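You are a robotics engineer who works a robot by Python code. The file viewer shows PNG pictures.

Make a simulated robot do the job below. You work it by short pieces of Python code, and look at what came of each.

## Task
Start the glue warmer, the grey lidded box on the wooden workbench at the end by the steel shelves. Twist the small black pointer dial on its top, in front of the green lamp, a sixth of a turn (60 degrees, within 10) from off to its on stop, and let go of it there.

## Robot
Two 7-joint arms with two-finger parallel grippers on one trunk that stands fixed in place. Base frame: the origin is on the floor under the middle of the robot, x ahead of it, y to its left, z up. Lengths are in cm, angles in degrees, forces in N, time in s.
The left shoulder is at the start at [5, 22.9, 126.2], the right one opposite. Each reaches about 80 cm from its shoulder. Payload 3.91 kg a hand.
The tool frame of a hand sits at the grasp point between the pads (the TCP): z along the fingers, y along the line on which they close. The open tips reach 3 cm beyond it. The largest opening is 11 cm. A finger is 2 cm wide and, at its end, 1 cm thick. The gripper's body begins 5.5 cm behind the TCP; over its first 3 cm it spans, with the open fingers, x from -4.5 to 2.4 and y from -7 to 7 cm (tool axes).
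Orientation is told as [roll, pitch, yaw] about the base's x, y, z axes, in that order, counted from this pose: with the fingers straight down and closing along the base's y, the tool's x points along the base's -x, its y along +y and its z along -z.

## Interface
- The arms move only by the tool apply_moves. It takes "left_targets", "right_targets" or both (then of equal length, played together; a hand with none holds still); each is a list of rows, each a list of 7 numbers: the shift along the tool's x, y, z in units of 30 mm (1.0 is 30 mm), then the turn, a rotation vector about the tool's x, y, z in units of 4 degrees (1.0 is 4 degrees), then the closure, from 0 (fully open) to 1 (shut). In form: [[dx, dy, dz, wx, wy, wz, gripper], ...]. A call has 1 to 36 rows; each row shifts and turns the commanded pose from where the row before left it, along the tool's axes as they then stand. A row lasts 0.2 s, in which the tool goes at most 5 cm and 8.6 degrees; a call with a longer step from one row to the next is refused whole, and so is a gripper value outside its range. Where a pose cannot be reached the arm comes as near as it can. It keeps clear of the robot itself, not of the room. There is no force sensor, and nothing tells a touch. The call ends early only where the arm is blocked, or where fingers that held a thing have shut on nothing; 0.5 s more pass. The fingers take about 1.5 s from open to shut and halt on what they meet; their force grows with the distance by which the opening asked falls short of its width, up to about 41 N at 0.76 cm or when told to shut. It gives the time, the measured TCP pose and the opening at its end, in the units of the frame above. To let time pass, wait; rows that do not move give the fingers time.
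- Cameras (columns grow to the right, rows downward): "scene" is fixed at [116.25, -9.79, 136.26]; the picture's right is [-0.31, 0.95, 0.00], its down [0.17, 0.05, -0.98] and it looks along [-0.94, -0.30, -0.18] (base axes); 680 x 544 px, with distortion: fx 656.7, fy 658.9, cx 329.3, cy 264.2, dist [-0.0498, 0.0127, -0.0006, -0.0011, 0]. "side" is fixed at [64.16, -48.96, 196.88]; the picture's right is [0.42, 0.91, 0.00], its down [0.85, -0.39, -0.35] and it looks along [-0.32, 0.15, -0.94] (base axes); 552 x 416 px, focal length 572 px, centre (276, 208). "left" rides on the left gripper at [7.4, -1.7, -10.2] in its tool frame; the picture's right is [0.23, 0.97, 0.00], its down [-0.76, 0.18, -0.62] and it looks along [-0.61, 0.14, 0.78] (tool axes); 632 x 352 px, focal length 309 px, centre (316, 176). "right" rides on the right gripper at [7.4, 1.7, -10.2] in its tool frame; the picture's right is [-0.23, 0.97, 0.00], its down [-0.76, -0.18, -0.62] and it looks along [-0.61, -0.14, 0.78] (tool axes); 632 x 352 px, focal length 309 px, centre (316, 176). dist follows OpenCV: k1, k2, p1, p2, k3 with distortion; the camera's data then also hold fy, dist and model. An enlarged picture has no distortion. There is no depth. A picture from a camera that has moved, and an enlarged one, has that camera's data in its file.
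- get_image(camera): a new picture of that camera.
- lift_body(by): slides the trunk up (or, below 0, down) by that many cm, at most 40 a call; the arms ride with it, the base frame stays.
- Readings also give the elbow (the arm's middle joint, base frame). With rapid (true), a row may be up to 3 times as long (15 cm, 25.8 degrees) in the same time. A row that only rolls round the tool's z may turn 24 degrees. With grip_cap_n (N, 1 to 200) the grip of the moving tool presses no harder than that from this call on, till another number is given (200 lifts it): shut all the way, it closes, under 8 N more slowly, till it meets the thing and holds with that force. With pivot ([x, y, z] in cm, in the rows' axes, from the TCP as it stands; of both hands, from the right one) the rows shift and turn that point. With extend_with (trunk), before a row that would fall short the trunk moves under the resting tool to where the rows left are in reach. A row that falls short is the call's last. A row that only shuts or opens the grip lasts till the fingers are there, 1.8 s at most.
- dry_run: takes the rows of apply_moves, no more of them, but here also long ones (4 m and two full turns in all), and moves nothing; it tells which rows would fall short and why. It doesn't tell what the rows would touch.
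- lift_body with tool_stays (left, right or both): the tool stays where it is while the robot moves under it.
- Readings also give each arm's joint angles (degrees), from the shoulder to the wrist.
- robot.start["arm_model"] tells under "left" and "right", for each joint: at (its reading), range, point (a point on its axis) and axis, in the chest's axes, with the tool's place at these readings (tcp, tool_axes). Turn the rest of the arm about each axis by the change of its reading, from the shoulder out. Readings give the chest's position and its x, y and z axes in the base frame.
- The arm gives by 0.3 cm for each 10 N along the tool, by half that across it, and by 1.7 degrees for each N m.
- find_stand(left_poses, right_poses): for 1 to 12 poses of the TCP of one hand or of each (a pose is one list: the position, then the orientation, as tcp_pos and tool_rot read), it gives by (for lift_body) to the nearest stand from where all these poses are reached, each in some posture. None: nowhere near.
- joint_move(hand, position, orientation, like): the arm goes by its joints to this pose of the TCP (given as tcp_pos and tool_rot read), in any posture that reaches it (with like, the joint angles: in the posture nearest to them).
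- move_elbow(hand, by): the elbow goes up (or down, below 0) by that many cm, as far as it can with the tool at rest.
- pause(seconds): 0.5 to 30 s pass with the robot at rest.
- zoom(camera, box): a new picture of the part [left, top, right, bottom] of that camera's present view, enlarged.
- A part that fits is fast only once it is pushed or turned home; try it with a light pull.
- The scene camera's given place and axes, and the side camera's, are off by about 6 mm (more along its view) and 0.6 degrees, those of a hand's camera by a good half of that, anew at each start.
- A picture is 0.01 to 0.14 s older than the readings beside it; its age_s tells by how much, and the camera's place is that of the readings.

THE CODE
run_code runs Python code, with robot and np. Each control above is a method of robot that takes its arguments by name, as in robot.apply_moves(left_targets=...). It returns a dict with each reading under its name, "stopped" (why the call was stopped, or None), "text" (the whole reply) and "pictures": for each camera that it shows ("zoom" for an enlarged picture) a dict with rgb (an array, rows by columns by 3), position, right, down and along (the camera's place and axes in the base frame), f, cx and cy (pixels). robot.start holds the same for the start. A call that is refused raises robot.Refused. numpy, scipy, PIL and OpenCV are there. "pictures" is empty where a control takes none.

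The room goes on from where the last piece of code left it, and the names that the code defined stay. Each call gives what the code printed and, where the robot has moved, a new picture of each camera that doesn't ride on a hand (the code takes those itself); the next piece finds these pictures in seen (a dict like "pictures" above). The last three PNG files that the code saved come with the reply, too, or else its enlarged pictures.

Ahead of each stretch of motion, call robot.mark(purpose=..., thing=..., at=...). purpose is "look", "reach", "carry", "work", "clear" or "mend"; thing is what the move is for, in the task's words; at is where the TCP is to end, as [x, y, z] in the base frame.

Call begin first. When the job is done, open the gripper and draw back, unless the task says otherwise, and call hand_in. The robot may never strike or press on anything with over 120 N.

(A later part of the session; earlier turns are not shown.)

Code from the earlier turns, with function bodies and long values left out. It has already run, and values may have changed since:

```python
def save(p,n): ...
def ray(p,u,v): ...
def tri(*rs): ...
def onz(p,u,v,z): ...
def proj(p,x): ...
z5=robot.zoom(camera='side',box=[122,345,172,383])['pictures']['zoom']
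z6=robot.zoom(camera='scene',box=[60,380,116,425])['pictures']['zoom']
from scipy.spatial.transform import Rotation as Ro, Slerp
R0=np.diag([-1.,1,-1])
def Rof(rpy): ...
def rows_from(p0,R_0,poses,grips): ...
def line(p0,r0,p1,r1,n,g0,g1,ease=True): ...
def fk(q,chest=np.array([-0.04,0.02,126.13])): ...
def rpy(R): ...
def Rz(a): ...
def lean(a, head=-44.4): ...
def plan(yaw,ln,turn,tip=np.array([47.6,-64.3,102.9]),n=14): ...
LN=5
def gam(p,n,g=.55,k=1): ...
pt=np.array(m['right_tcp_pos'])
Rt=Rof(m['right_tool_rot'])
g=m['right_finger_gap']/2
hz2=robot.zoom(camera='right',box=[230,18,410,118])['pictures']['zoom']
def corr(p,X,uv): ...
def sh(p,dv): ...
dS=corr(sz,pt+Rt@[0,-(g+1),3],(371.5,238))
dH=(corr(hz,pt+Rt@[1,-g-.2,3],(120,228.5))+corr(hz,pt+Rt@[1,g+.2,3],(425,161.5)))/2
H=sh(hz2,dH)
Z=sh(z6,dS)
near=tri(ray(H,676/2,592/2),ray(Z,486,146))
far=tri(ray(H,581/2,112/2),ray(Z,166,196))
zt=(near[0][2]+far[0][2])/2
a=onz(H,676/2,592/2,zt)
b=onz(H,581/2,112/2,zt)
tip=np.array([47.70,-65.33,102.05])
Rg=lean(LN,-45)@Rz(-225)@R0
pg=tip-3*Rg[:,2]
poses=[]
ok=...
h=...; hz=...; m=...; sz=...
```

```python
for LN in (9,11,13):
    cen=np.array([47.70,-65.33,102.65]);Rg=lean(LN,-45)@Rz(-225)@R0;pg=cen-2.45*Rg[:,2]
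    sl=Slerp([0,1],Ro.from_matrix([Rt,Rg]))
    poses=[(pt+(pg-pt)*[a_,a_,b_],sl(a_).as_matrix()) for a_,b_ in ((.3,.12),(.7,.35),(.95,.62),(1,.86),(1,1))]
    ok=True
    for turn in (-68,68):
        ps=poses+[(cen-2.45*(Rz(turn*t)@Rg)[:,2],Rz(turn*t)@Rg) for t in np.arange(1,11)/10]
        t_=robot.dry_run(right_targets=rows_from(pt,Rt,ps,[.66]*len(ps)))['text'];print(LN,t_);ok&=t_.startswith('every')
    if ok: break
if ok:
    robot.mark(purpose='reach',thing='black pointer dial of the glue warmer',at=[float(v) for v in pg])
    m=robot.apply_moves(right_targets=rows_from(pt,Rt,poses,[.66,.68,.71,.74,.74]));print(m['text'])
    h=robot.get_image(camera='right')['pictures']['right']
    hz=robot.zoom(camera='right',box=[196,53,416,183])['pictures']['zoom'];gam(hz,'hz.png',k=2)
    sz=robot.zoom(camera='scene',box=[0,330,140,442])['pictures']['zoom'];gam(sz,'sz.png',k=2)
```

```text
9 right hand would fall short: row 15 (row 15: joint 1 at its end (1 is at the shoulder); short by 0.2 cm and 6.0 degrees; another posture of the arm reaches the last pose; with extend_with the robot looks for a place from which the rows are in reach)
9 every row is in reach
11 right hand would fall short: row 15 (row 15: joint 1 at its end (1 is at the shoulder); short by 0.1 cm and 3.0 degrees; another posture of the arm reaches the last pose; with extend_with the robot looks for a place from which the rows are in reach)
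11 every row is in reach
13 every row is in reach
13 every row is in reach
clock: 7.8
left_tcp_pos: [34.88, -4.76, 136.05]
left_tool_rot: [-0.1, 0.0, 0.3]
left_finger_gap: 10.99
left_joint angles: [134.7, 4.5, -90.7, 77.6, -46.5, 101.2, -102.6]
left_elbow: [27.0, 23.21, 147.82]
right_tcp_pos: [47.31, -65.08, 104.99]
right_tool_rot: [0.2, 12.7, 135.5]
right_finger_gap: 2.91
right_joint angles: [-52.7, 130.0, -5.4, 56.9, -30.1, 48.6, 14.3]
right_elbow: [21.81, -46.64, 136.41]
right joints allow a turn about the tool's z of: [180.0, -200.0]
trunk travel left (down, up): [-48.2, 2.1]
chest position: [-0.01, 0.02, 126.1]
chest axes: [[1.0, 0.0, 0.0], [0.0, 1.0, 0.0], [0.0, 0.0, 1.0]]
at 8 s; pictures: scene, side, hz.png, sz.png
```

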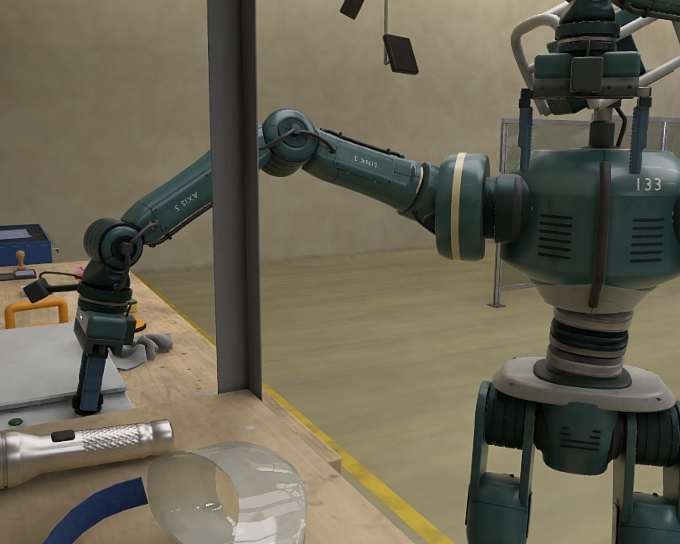

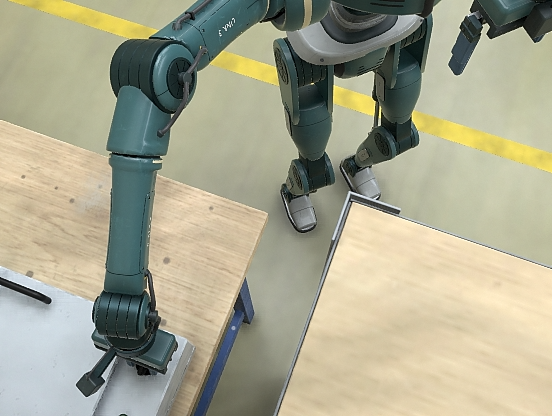

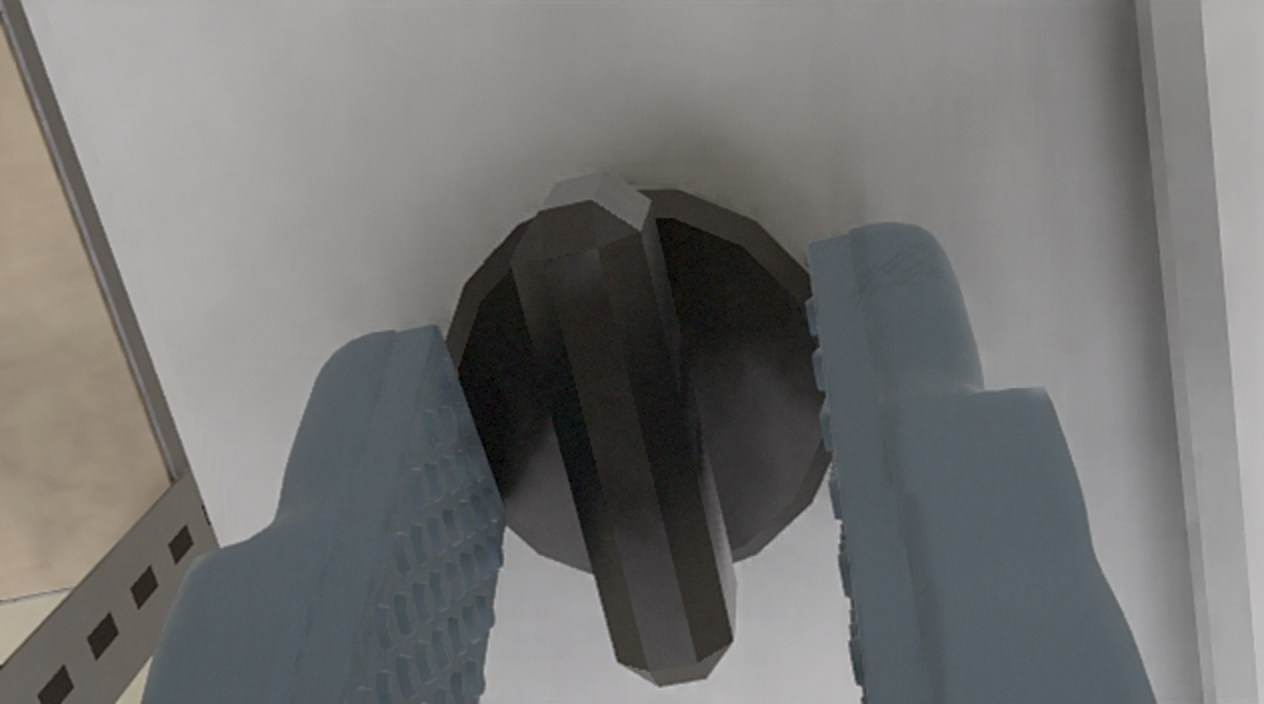

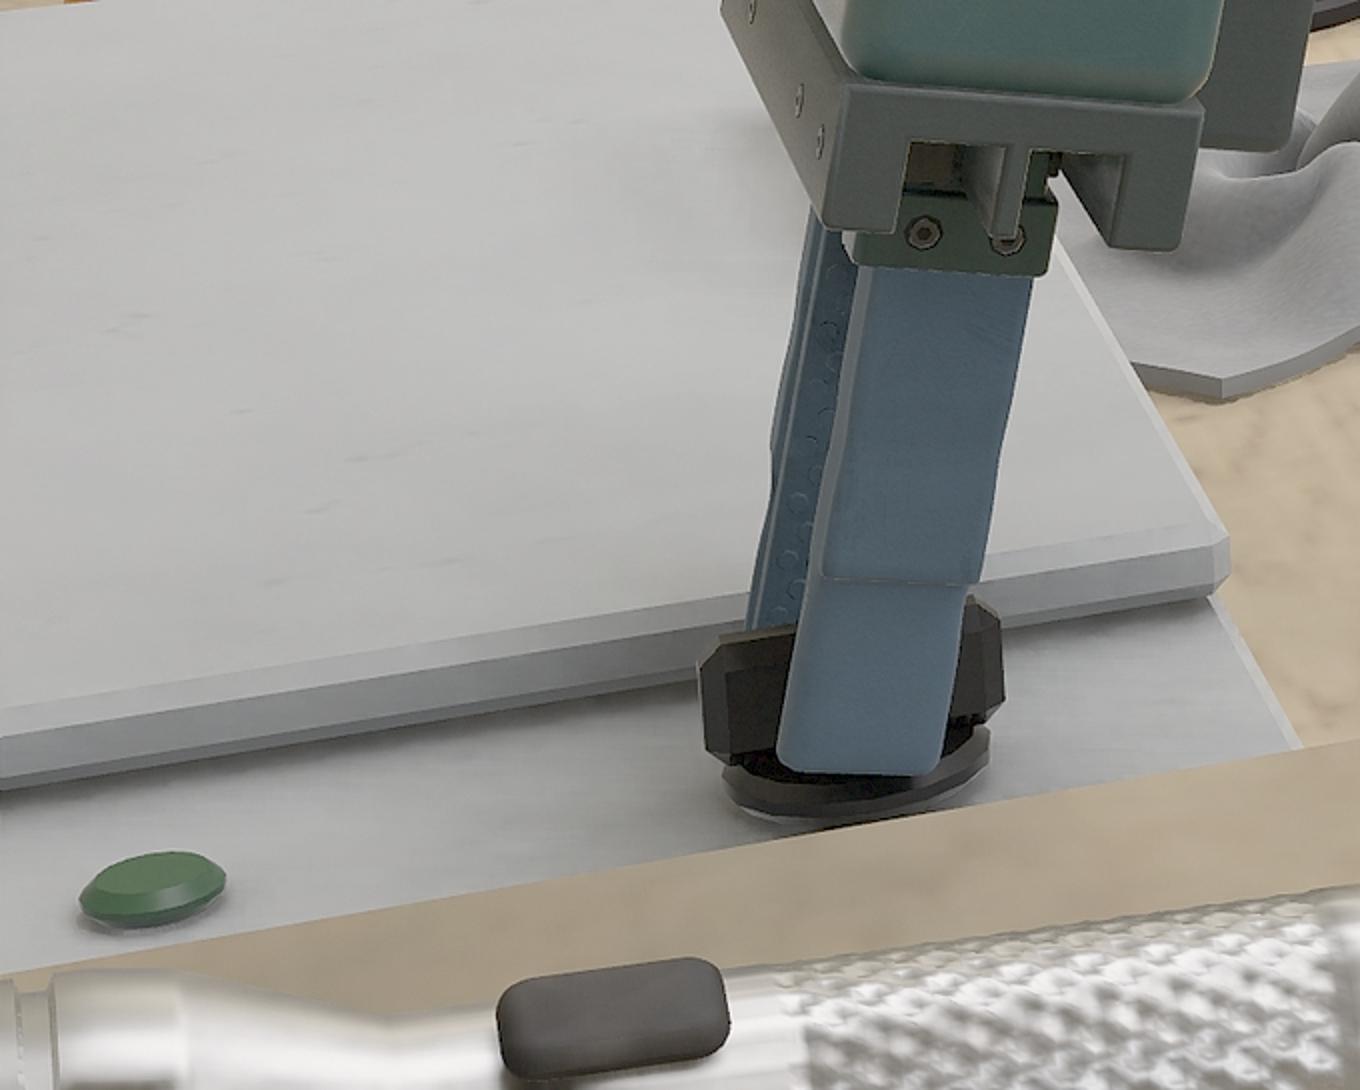

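```python
def twist(m,angles,grip=1.0):
    p=np.array(m['right_tcp_pos']);R=Rof(m['right_tool_rot'])
    return rows_from(p,R,[(cen+Rz(a)@(p-cen),Rz(a)@R) for a in angles],[grip]*len(angles))
def short(m): print({k:m[k] for k in ('stopped','clock','right_tcp_pos','right_tool_rot','right_finger_gap','right_joint angles')})
def look():
    global hz,sz
    hz=robot.zoom(camera='right',box=[196,53,416,183])['pictures']['zoom'];gam(hz,'hz.png',k=2)
    sz=robot.zoom(camera='scene',box=[0,330,140,442])['pictures']['zoom'];gam(sz,'sz.png',k=2)
robot.mark(purpose='work',thing='black pointer dial of the glue warmer',at=[float(v) for v in cen+Rz(-60)@(pg-cen)])
m=robot.apply_moves(right_targets=[[0,0,0,0,0,0,1]],grip_cap_n=15);short(m)
mg=m
m=robot.apply_moves(right_targets=twist(m,[-3,-7.5,-12]));short(m)
look()
```

```text
{'stopped': None, 'clock': 9.5, 'right_tcp_pos': [47.45, -64.97, 105.01], 'right_tool_rot': [0.1, 13.0, 135.1], 'right_finger_gap': 0.96, 'right_joint angles': [-52.2, 130.2, -5.8, 57.5, -30.2, 48.0, 15.0]}
{'stopped': None, 'clock': 10.5, 'right_tcp_pos': [47.4, -65.02, 105.14], 'right_tool_rot': [0.1, 12.8, 123.3], 'right_finger_gap': 0.97, 'right_joint angles': [-54.0, 133.0, -8.1, 56.3, -27.6, 48.7, 26.6]}
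at 10 s; pictures: scene, side, hz.png, sz.png
```

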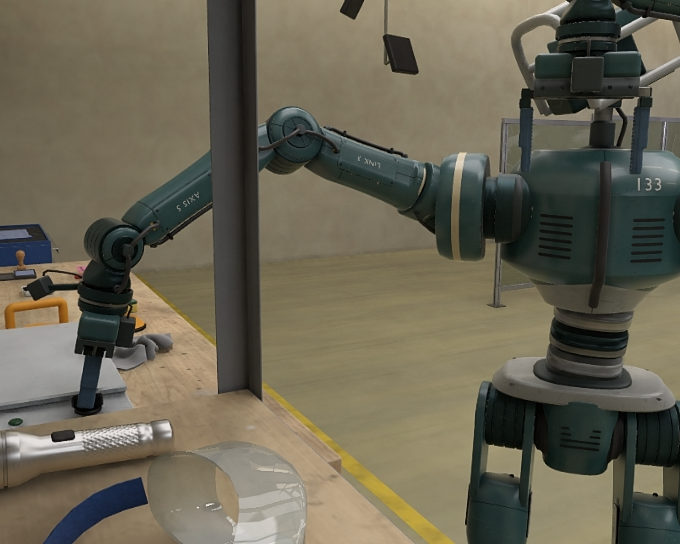

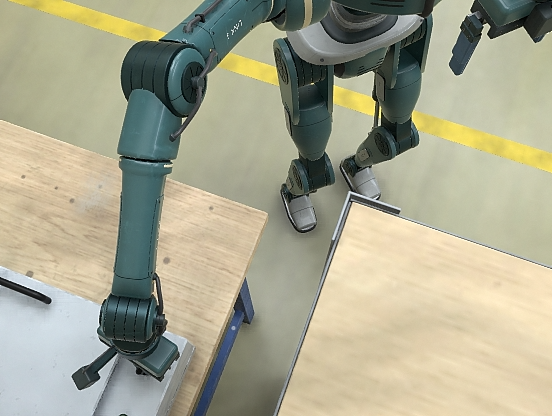

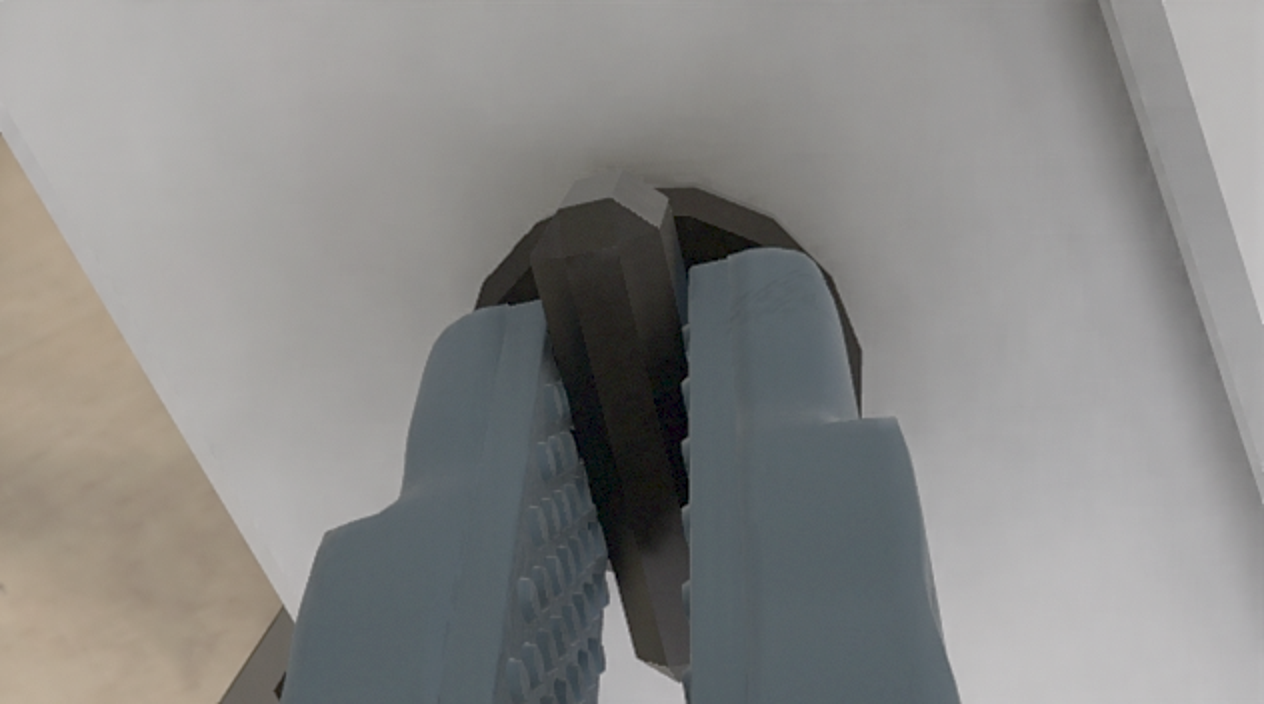

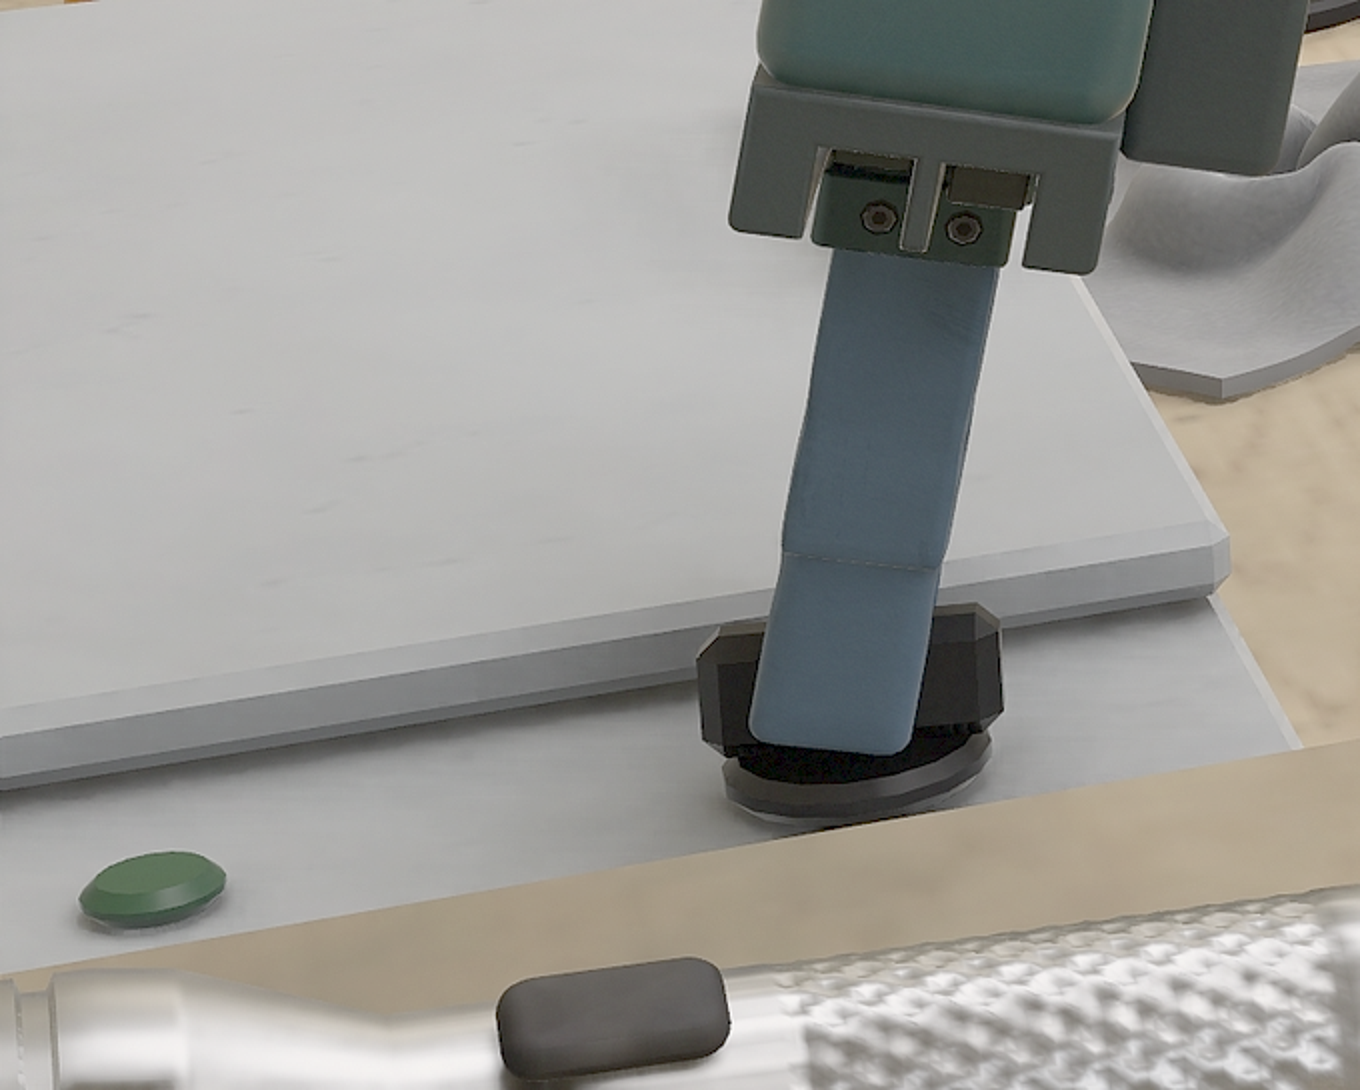

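```python
rem=74.0-m['right_tool_rot'][2]
w=np.array([.5,1,1,1,1,1,1,1,.7,.35]);rows=twist(m,rem*np.cumsum(w)/w.sum())
t_=robot.dry_run(right_targets=rows)['text'];print(t_)
if t_.startswith('every'):
    m=robot.apply_moves(right_targets=rows);short(m);look()
```

```text
every row is in reach
{'stopped': None, 'clock': 12.8, 'right_tcp_pos': [47.91, -64.89, 105.02], 'right_tool_rot': [-0.3, 12.9, 74.2], 'right_finger_gap': 1.02, 'right_joint angles': [-64.1, 137.6, -5.8, 44.6, -26.6, 61.1, 75.9]}
at 13 s; pictures: scene, side, hz.png, sz.png
```

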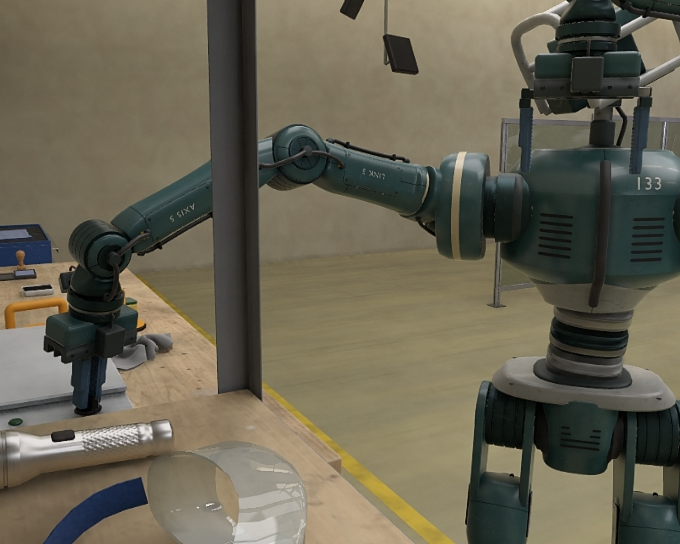

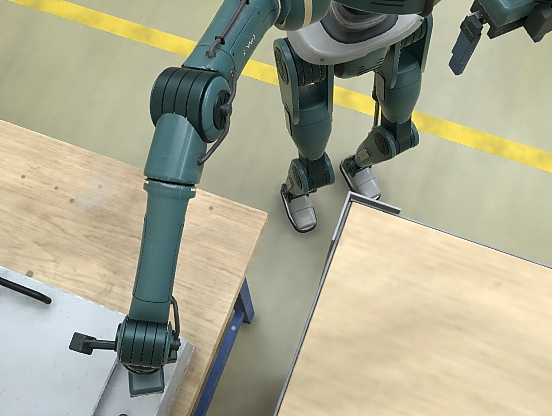

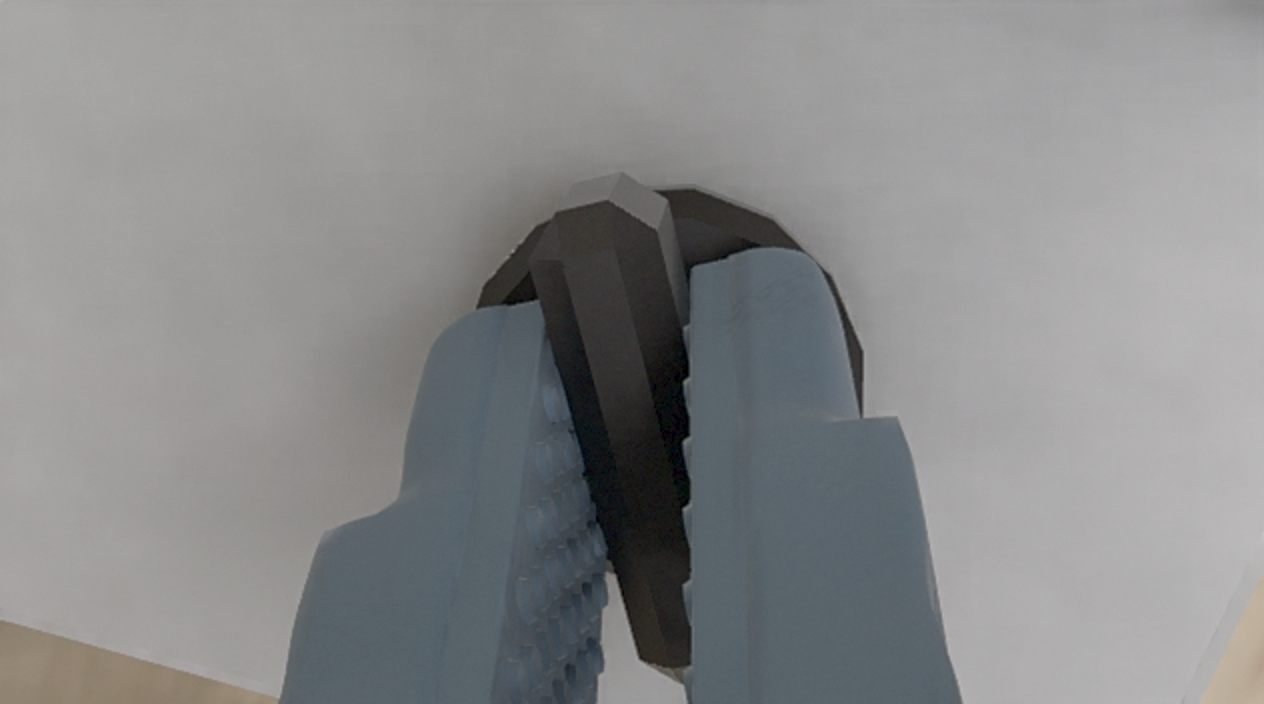

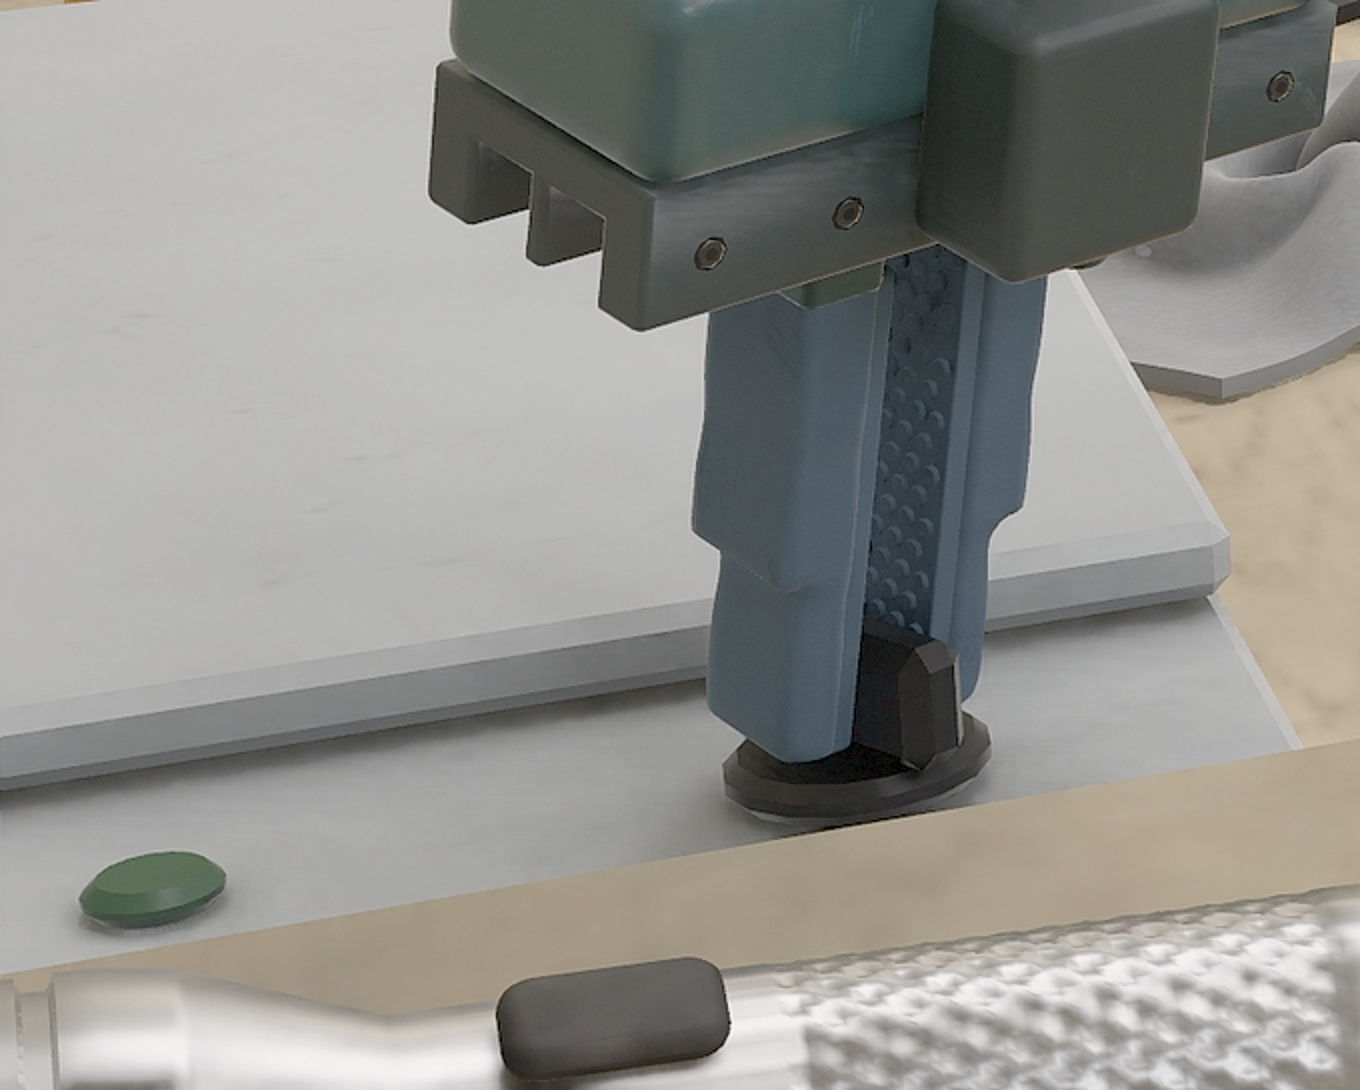

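```python
p=np.array(m['right_tcp_pos']);R=Rof(m['right_tool_rot'])
pe=np.array([40.,-57.,119.]);pc=p+[0,0,11]
w=np.array([.5,.8,1,1,1,1,.8,.4]);s=np.cumsum(w)/w.sum()
poses=[(p,R)]+[((1-t)**2*p+2*t*(1-t)*pc+t*t*pe,R) for t in s]
rows=rows_from(p,R,poses,[.72,.68,.6,.5,.38,.26,.14,.04,0])
t_=robot.dry_run(right_targets=rows)['text'];print(t_)
if t_.startswith('every'):
    robot.mark(purpose='clear',thing='black pointer dial of the glue warmer',at=[float(v) for v in pe])
    m=robot.apply_moves(right_targets=rows);short(m)
    e1=robot.zoom(camera='side',box=[122,345,172,383])['pictures']['zoom'];gam(e1,'e1.png',k=2)
    sz=robot.zoom(camera='scene',box=[0,330,140,442])['pictures']['zoom'];gam(sz,'sz.png')
```

```text
every row is in reach
{'stopped': None, 'clock': 15.6, 'right_tcp_pos': [39.98, -57.13, 118.81], 'right_tool_rot': [-0.2, 13.2, 73.8], 'right_finger_gap': 10.99, 'right_joint angles': [-17.2, 134.2, -10.0, 83.6, -55.3, 71.7, 98.5]}
at 16 s; pictures: scene, side, e1.png, sz.png
```

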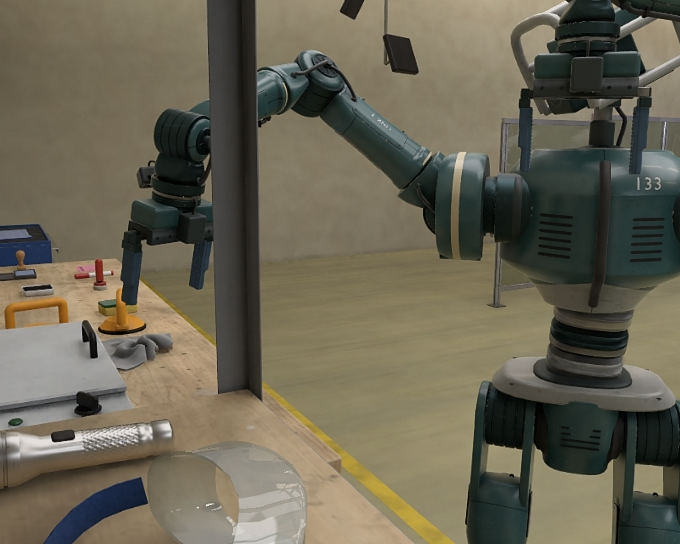

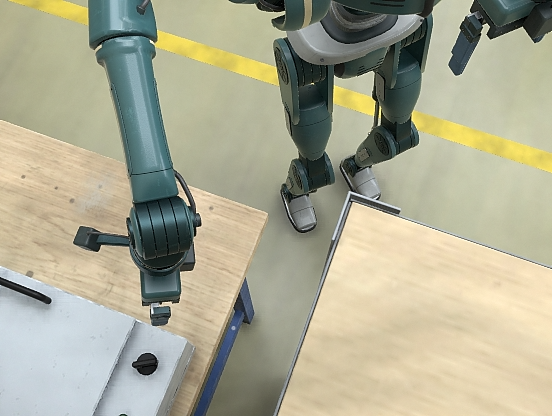

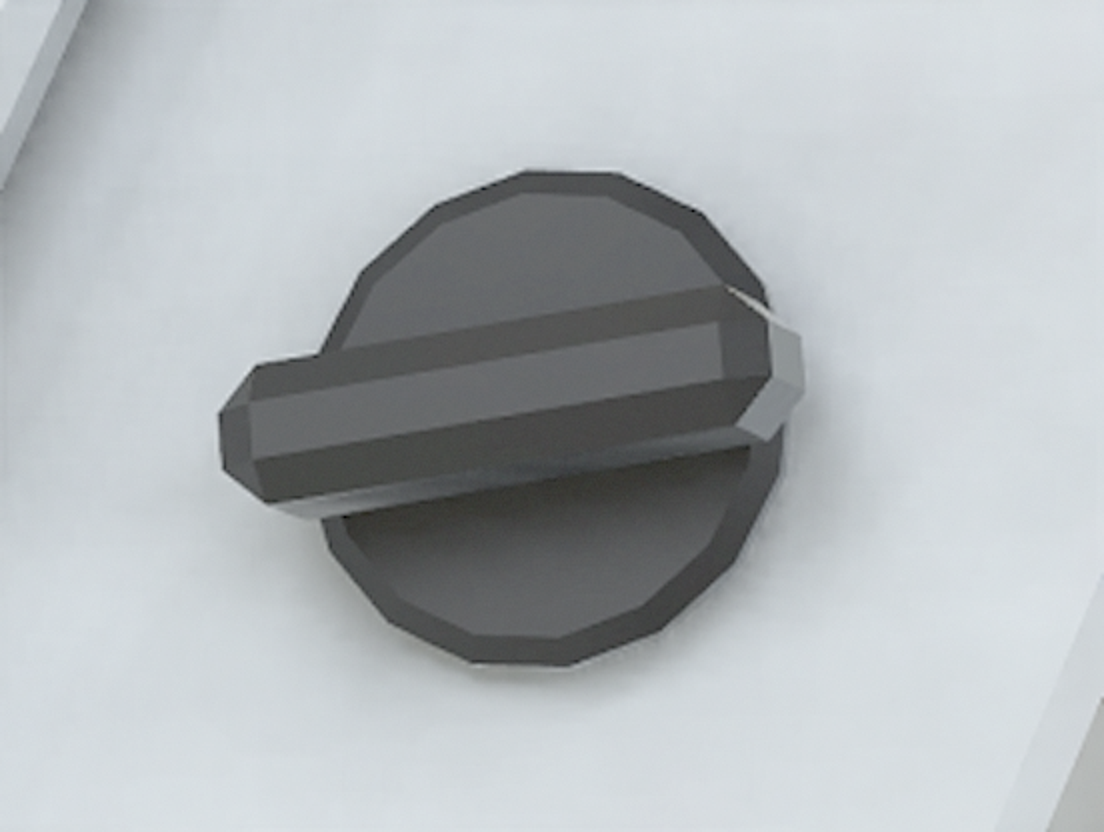

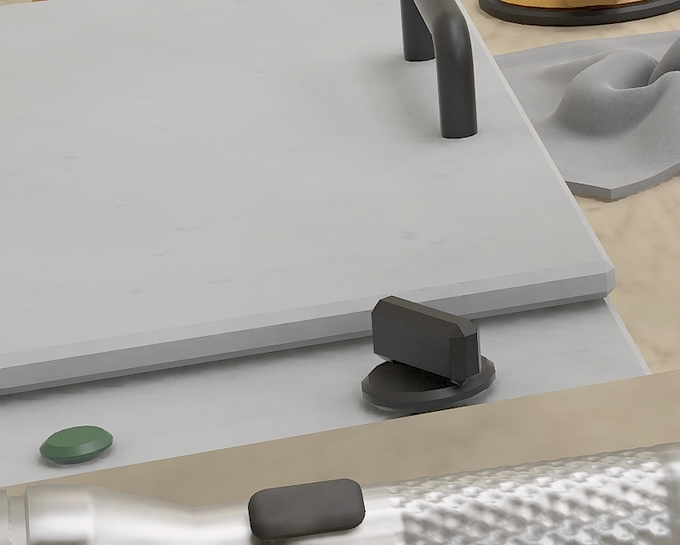

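```python
a=onz(e1,721/2,349/2,zt);b=onz(e1,252/2,431/2,zt);an=np.degrees(np.arctan2(*(b-a)[1::-1]));print(an,an+44.39)
robot.pause(seconds=5)
e2=robot.zoom(camera='side',box=[122,345,172,383])['pictures']['zoom'];gam(e2,'e2.png')
k1=e1['rgb'].mean(2)<90;k2=e2['rgb'].mean(2)<90;print((k1&k2).sum()/(k1|k2).sum())
sz=robot.zoom(camera='scene',box=[0,330,140,442])['pictures']['zoom'];gam(sz,'sz.png')
h=robot.get_image(camera='right')['pictures']['right'];gam(h,'h.png',g=.8,k=2)
```

```text
-104.92649697891794 -60.53649697891794
0.9964053507238406
at 21 s; pictures: scene, side, e2.png, sz.png, h.png
```

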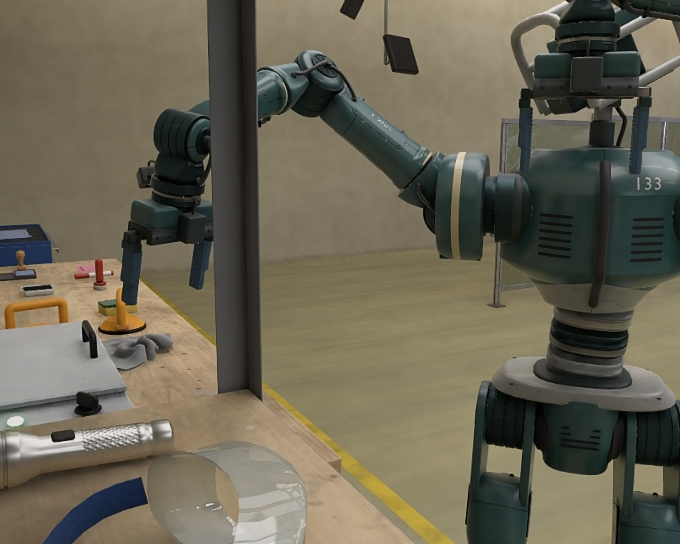

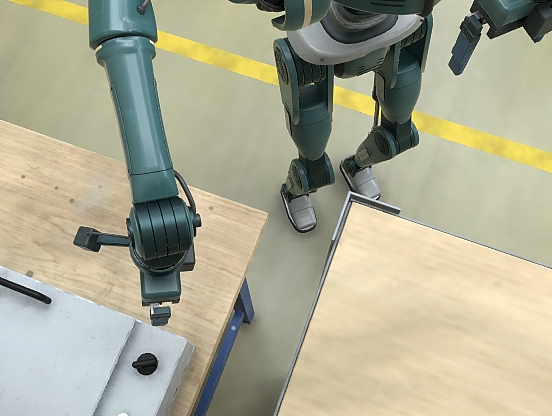

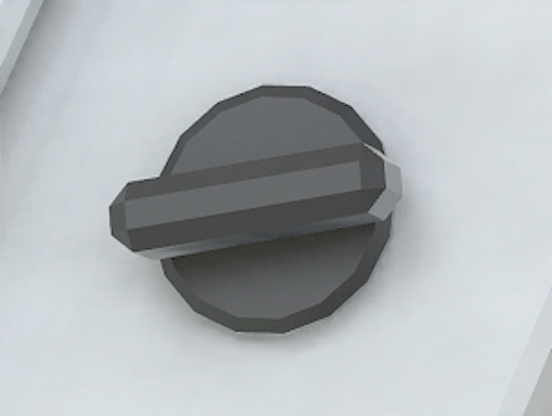

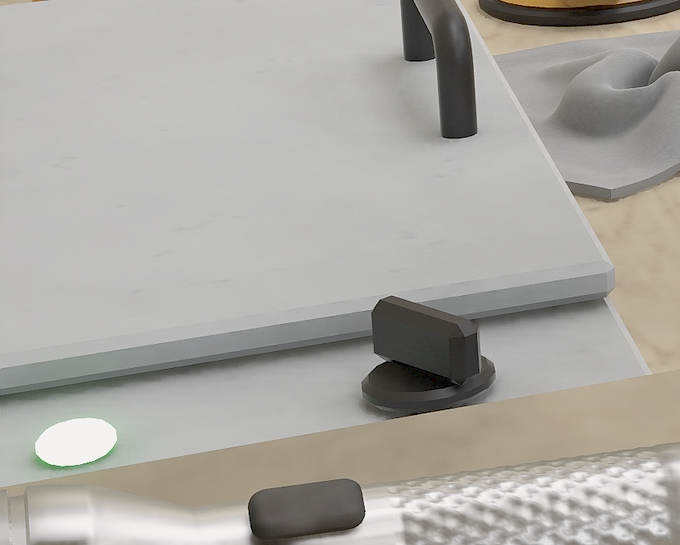

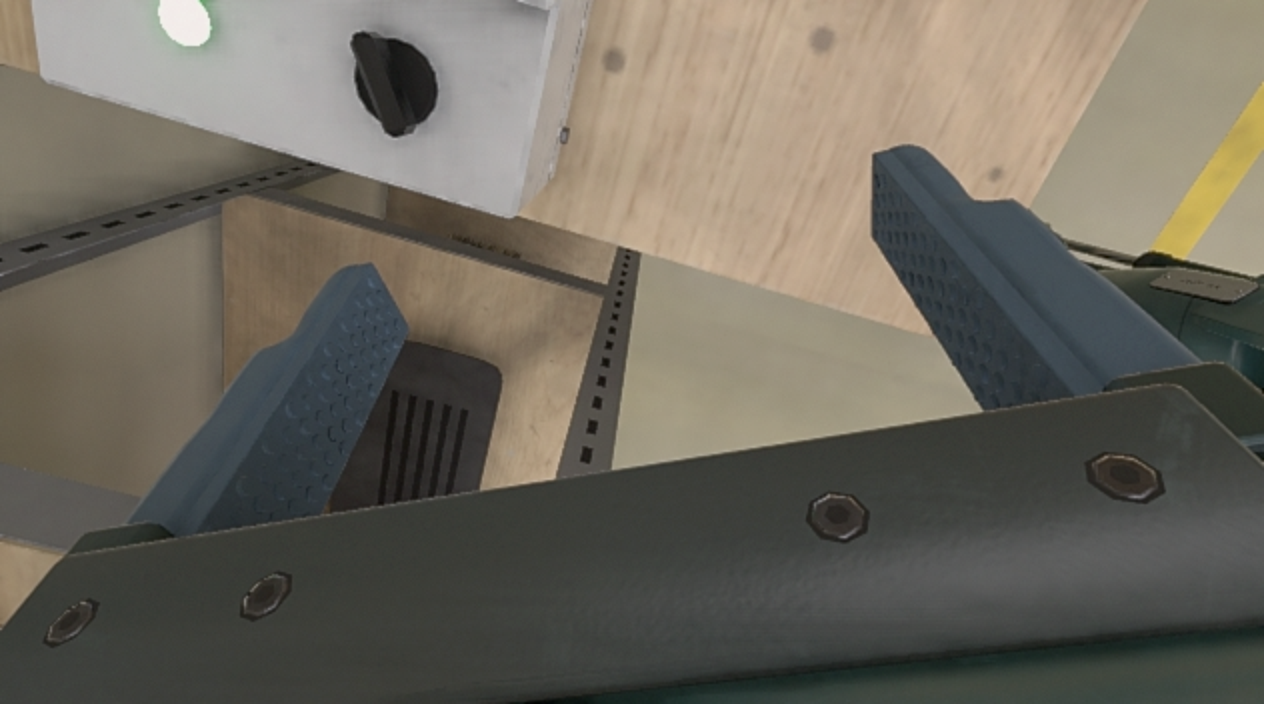

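Request:
hand_in()

```text
Handed in.
```

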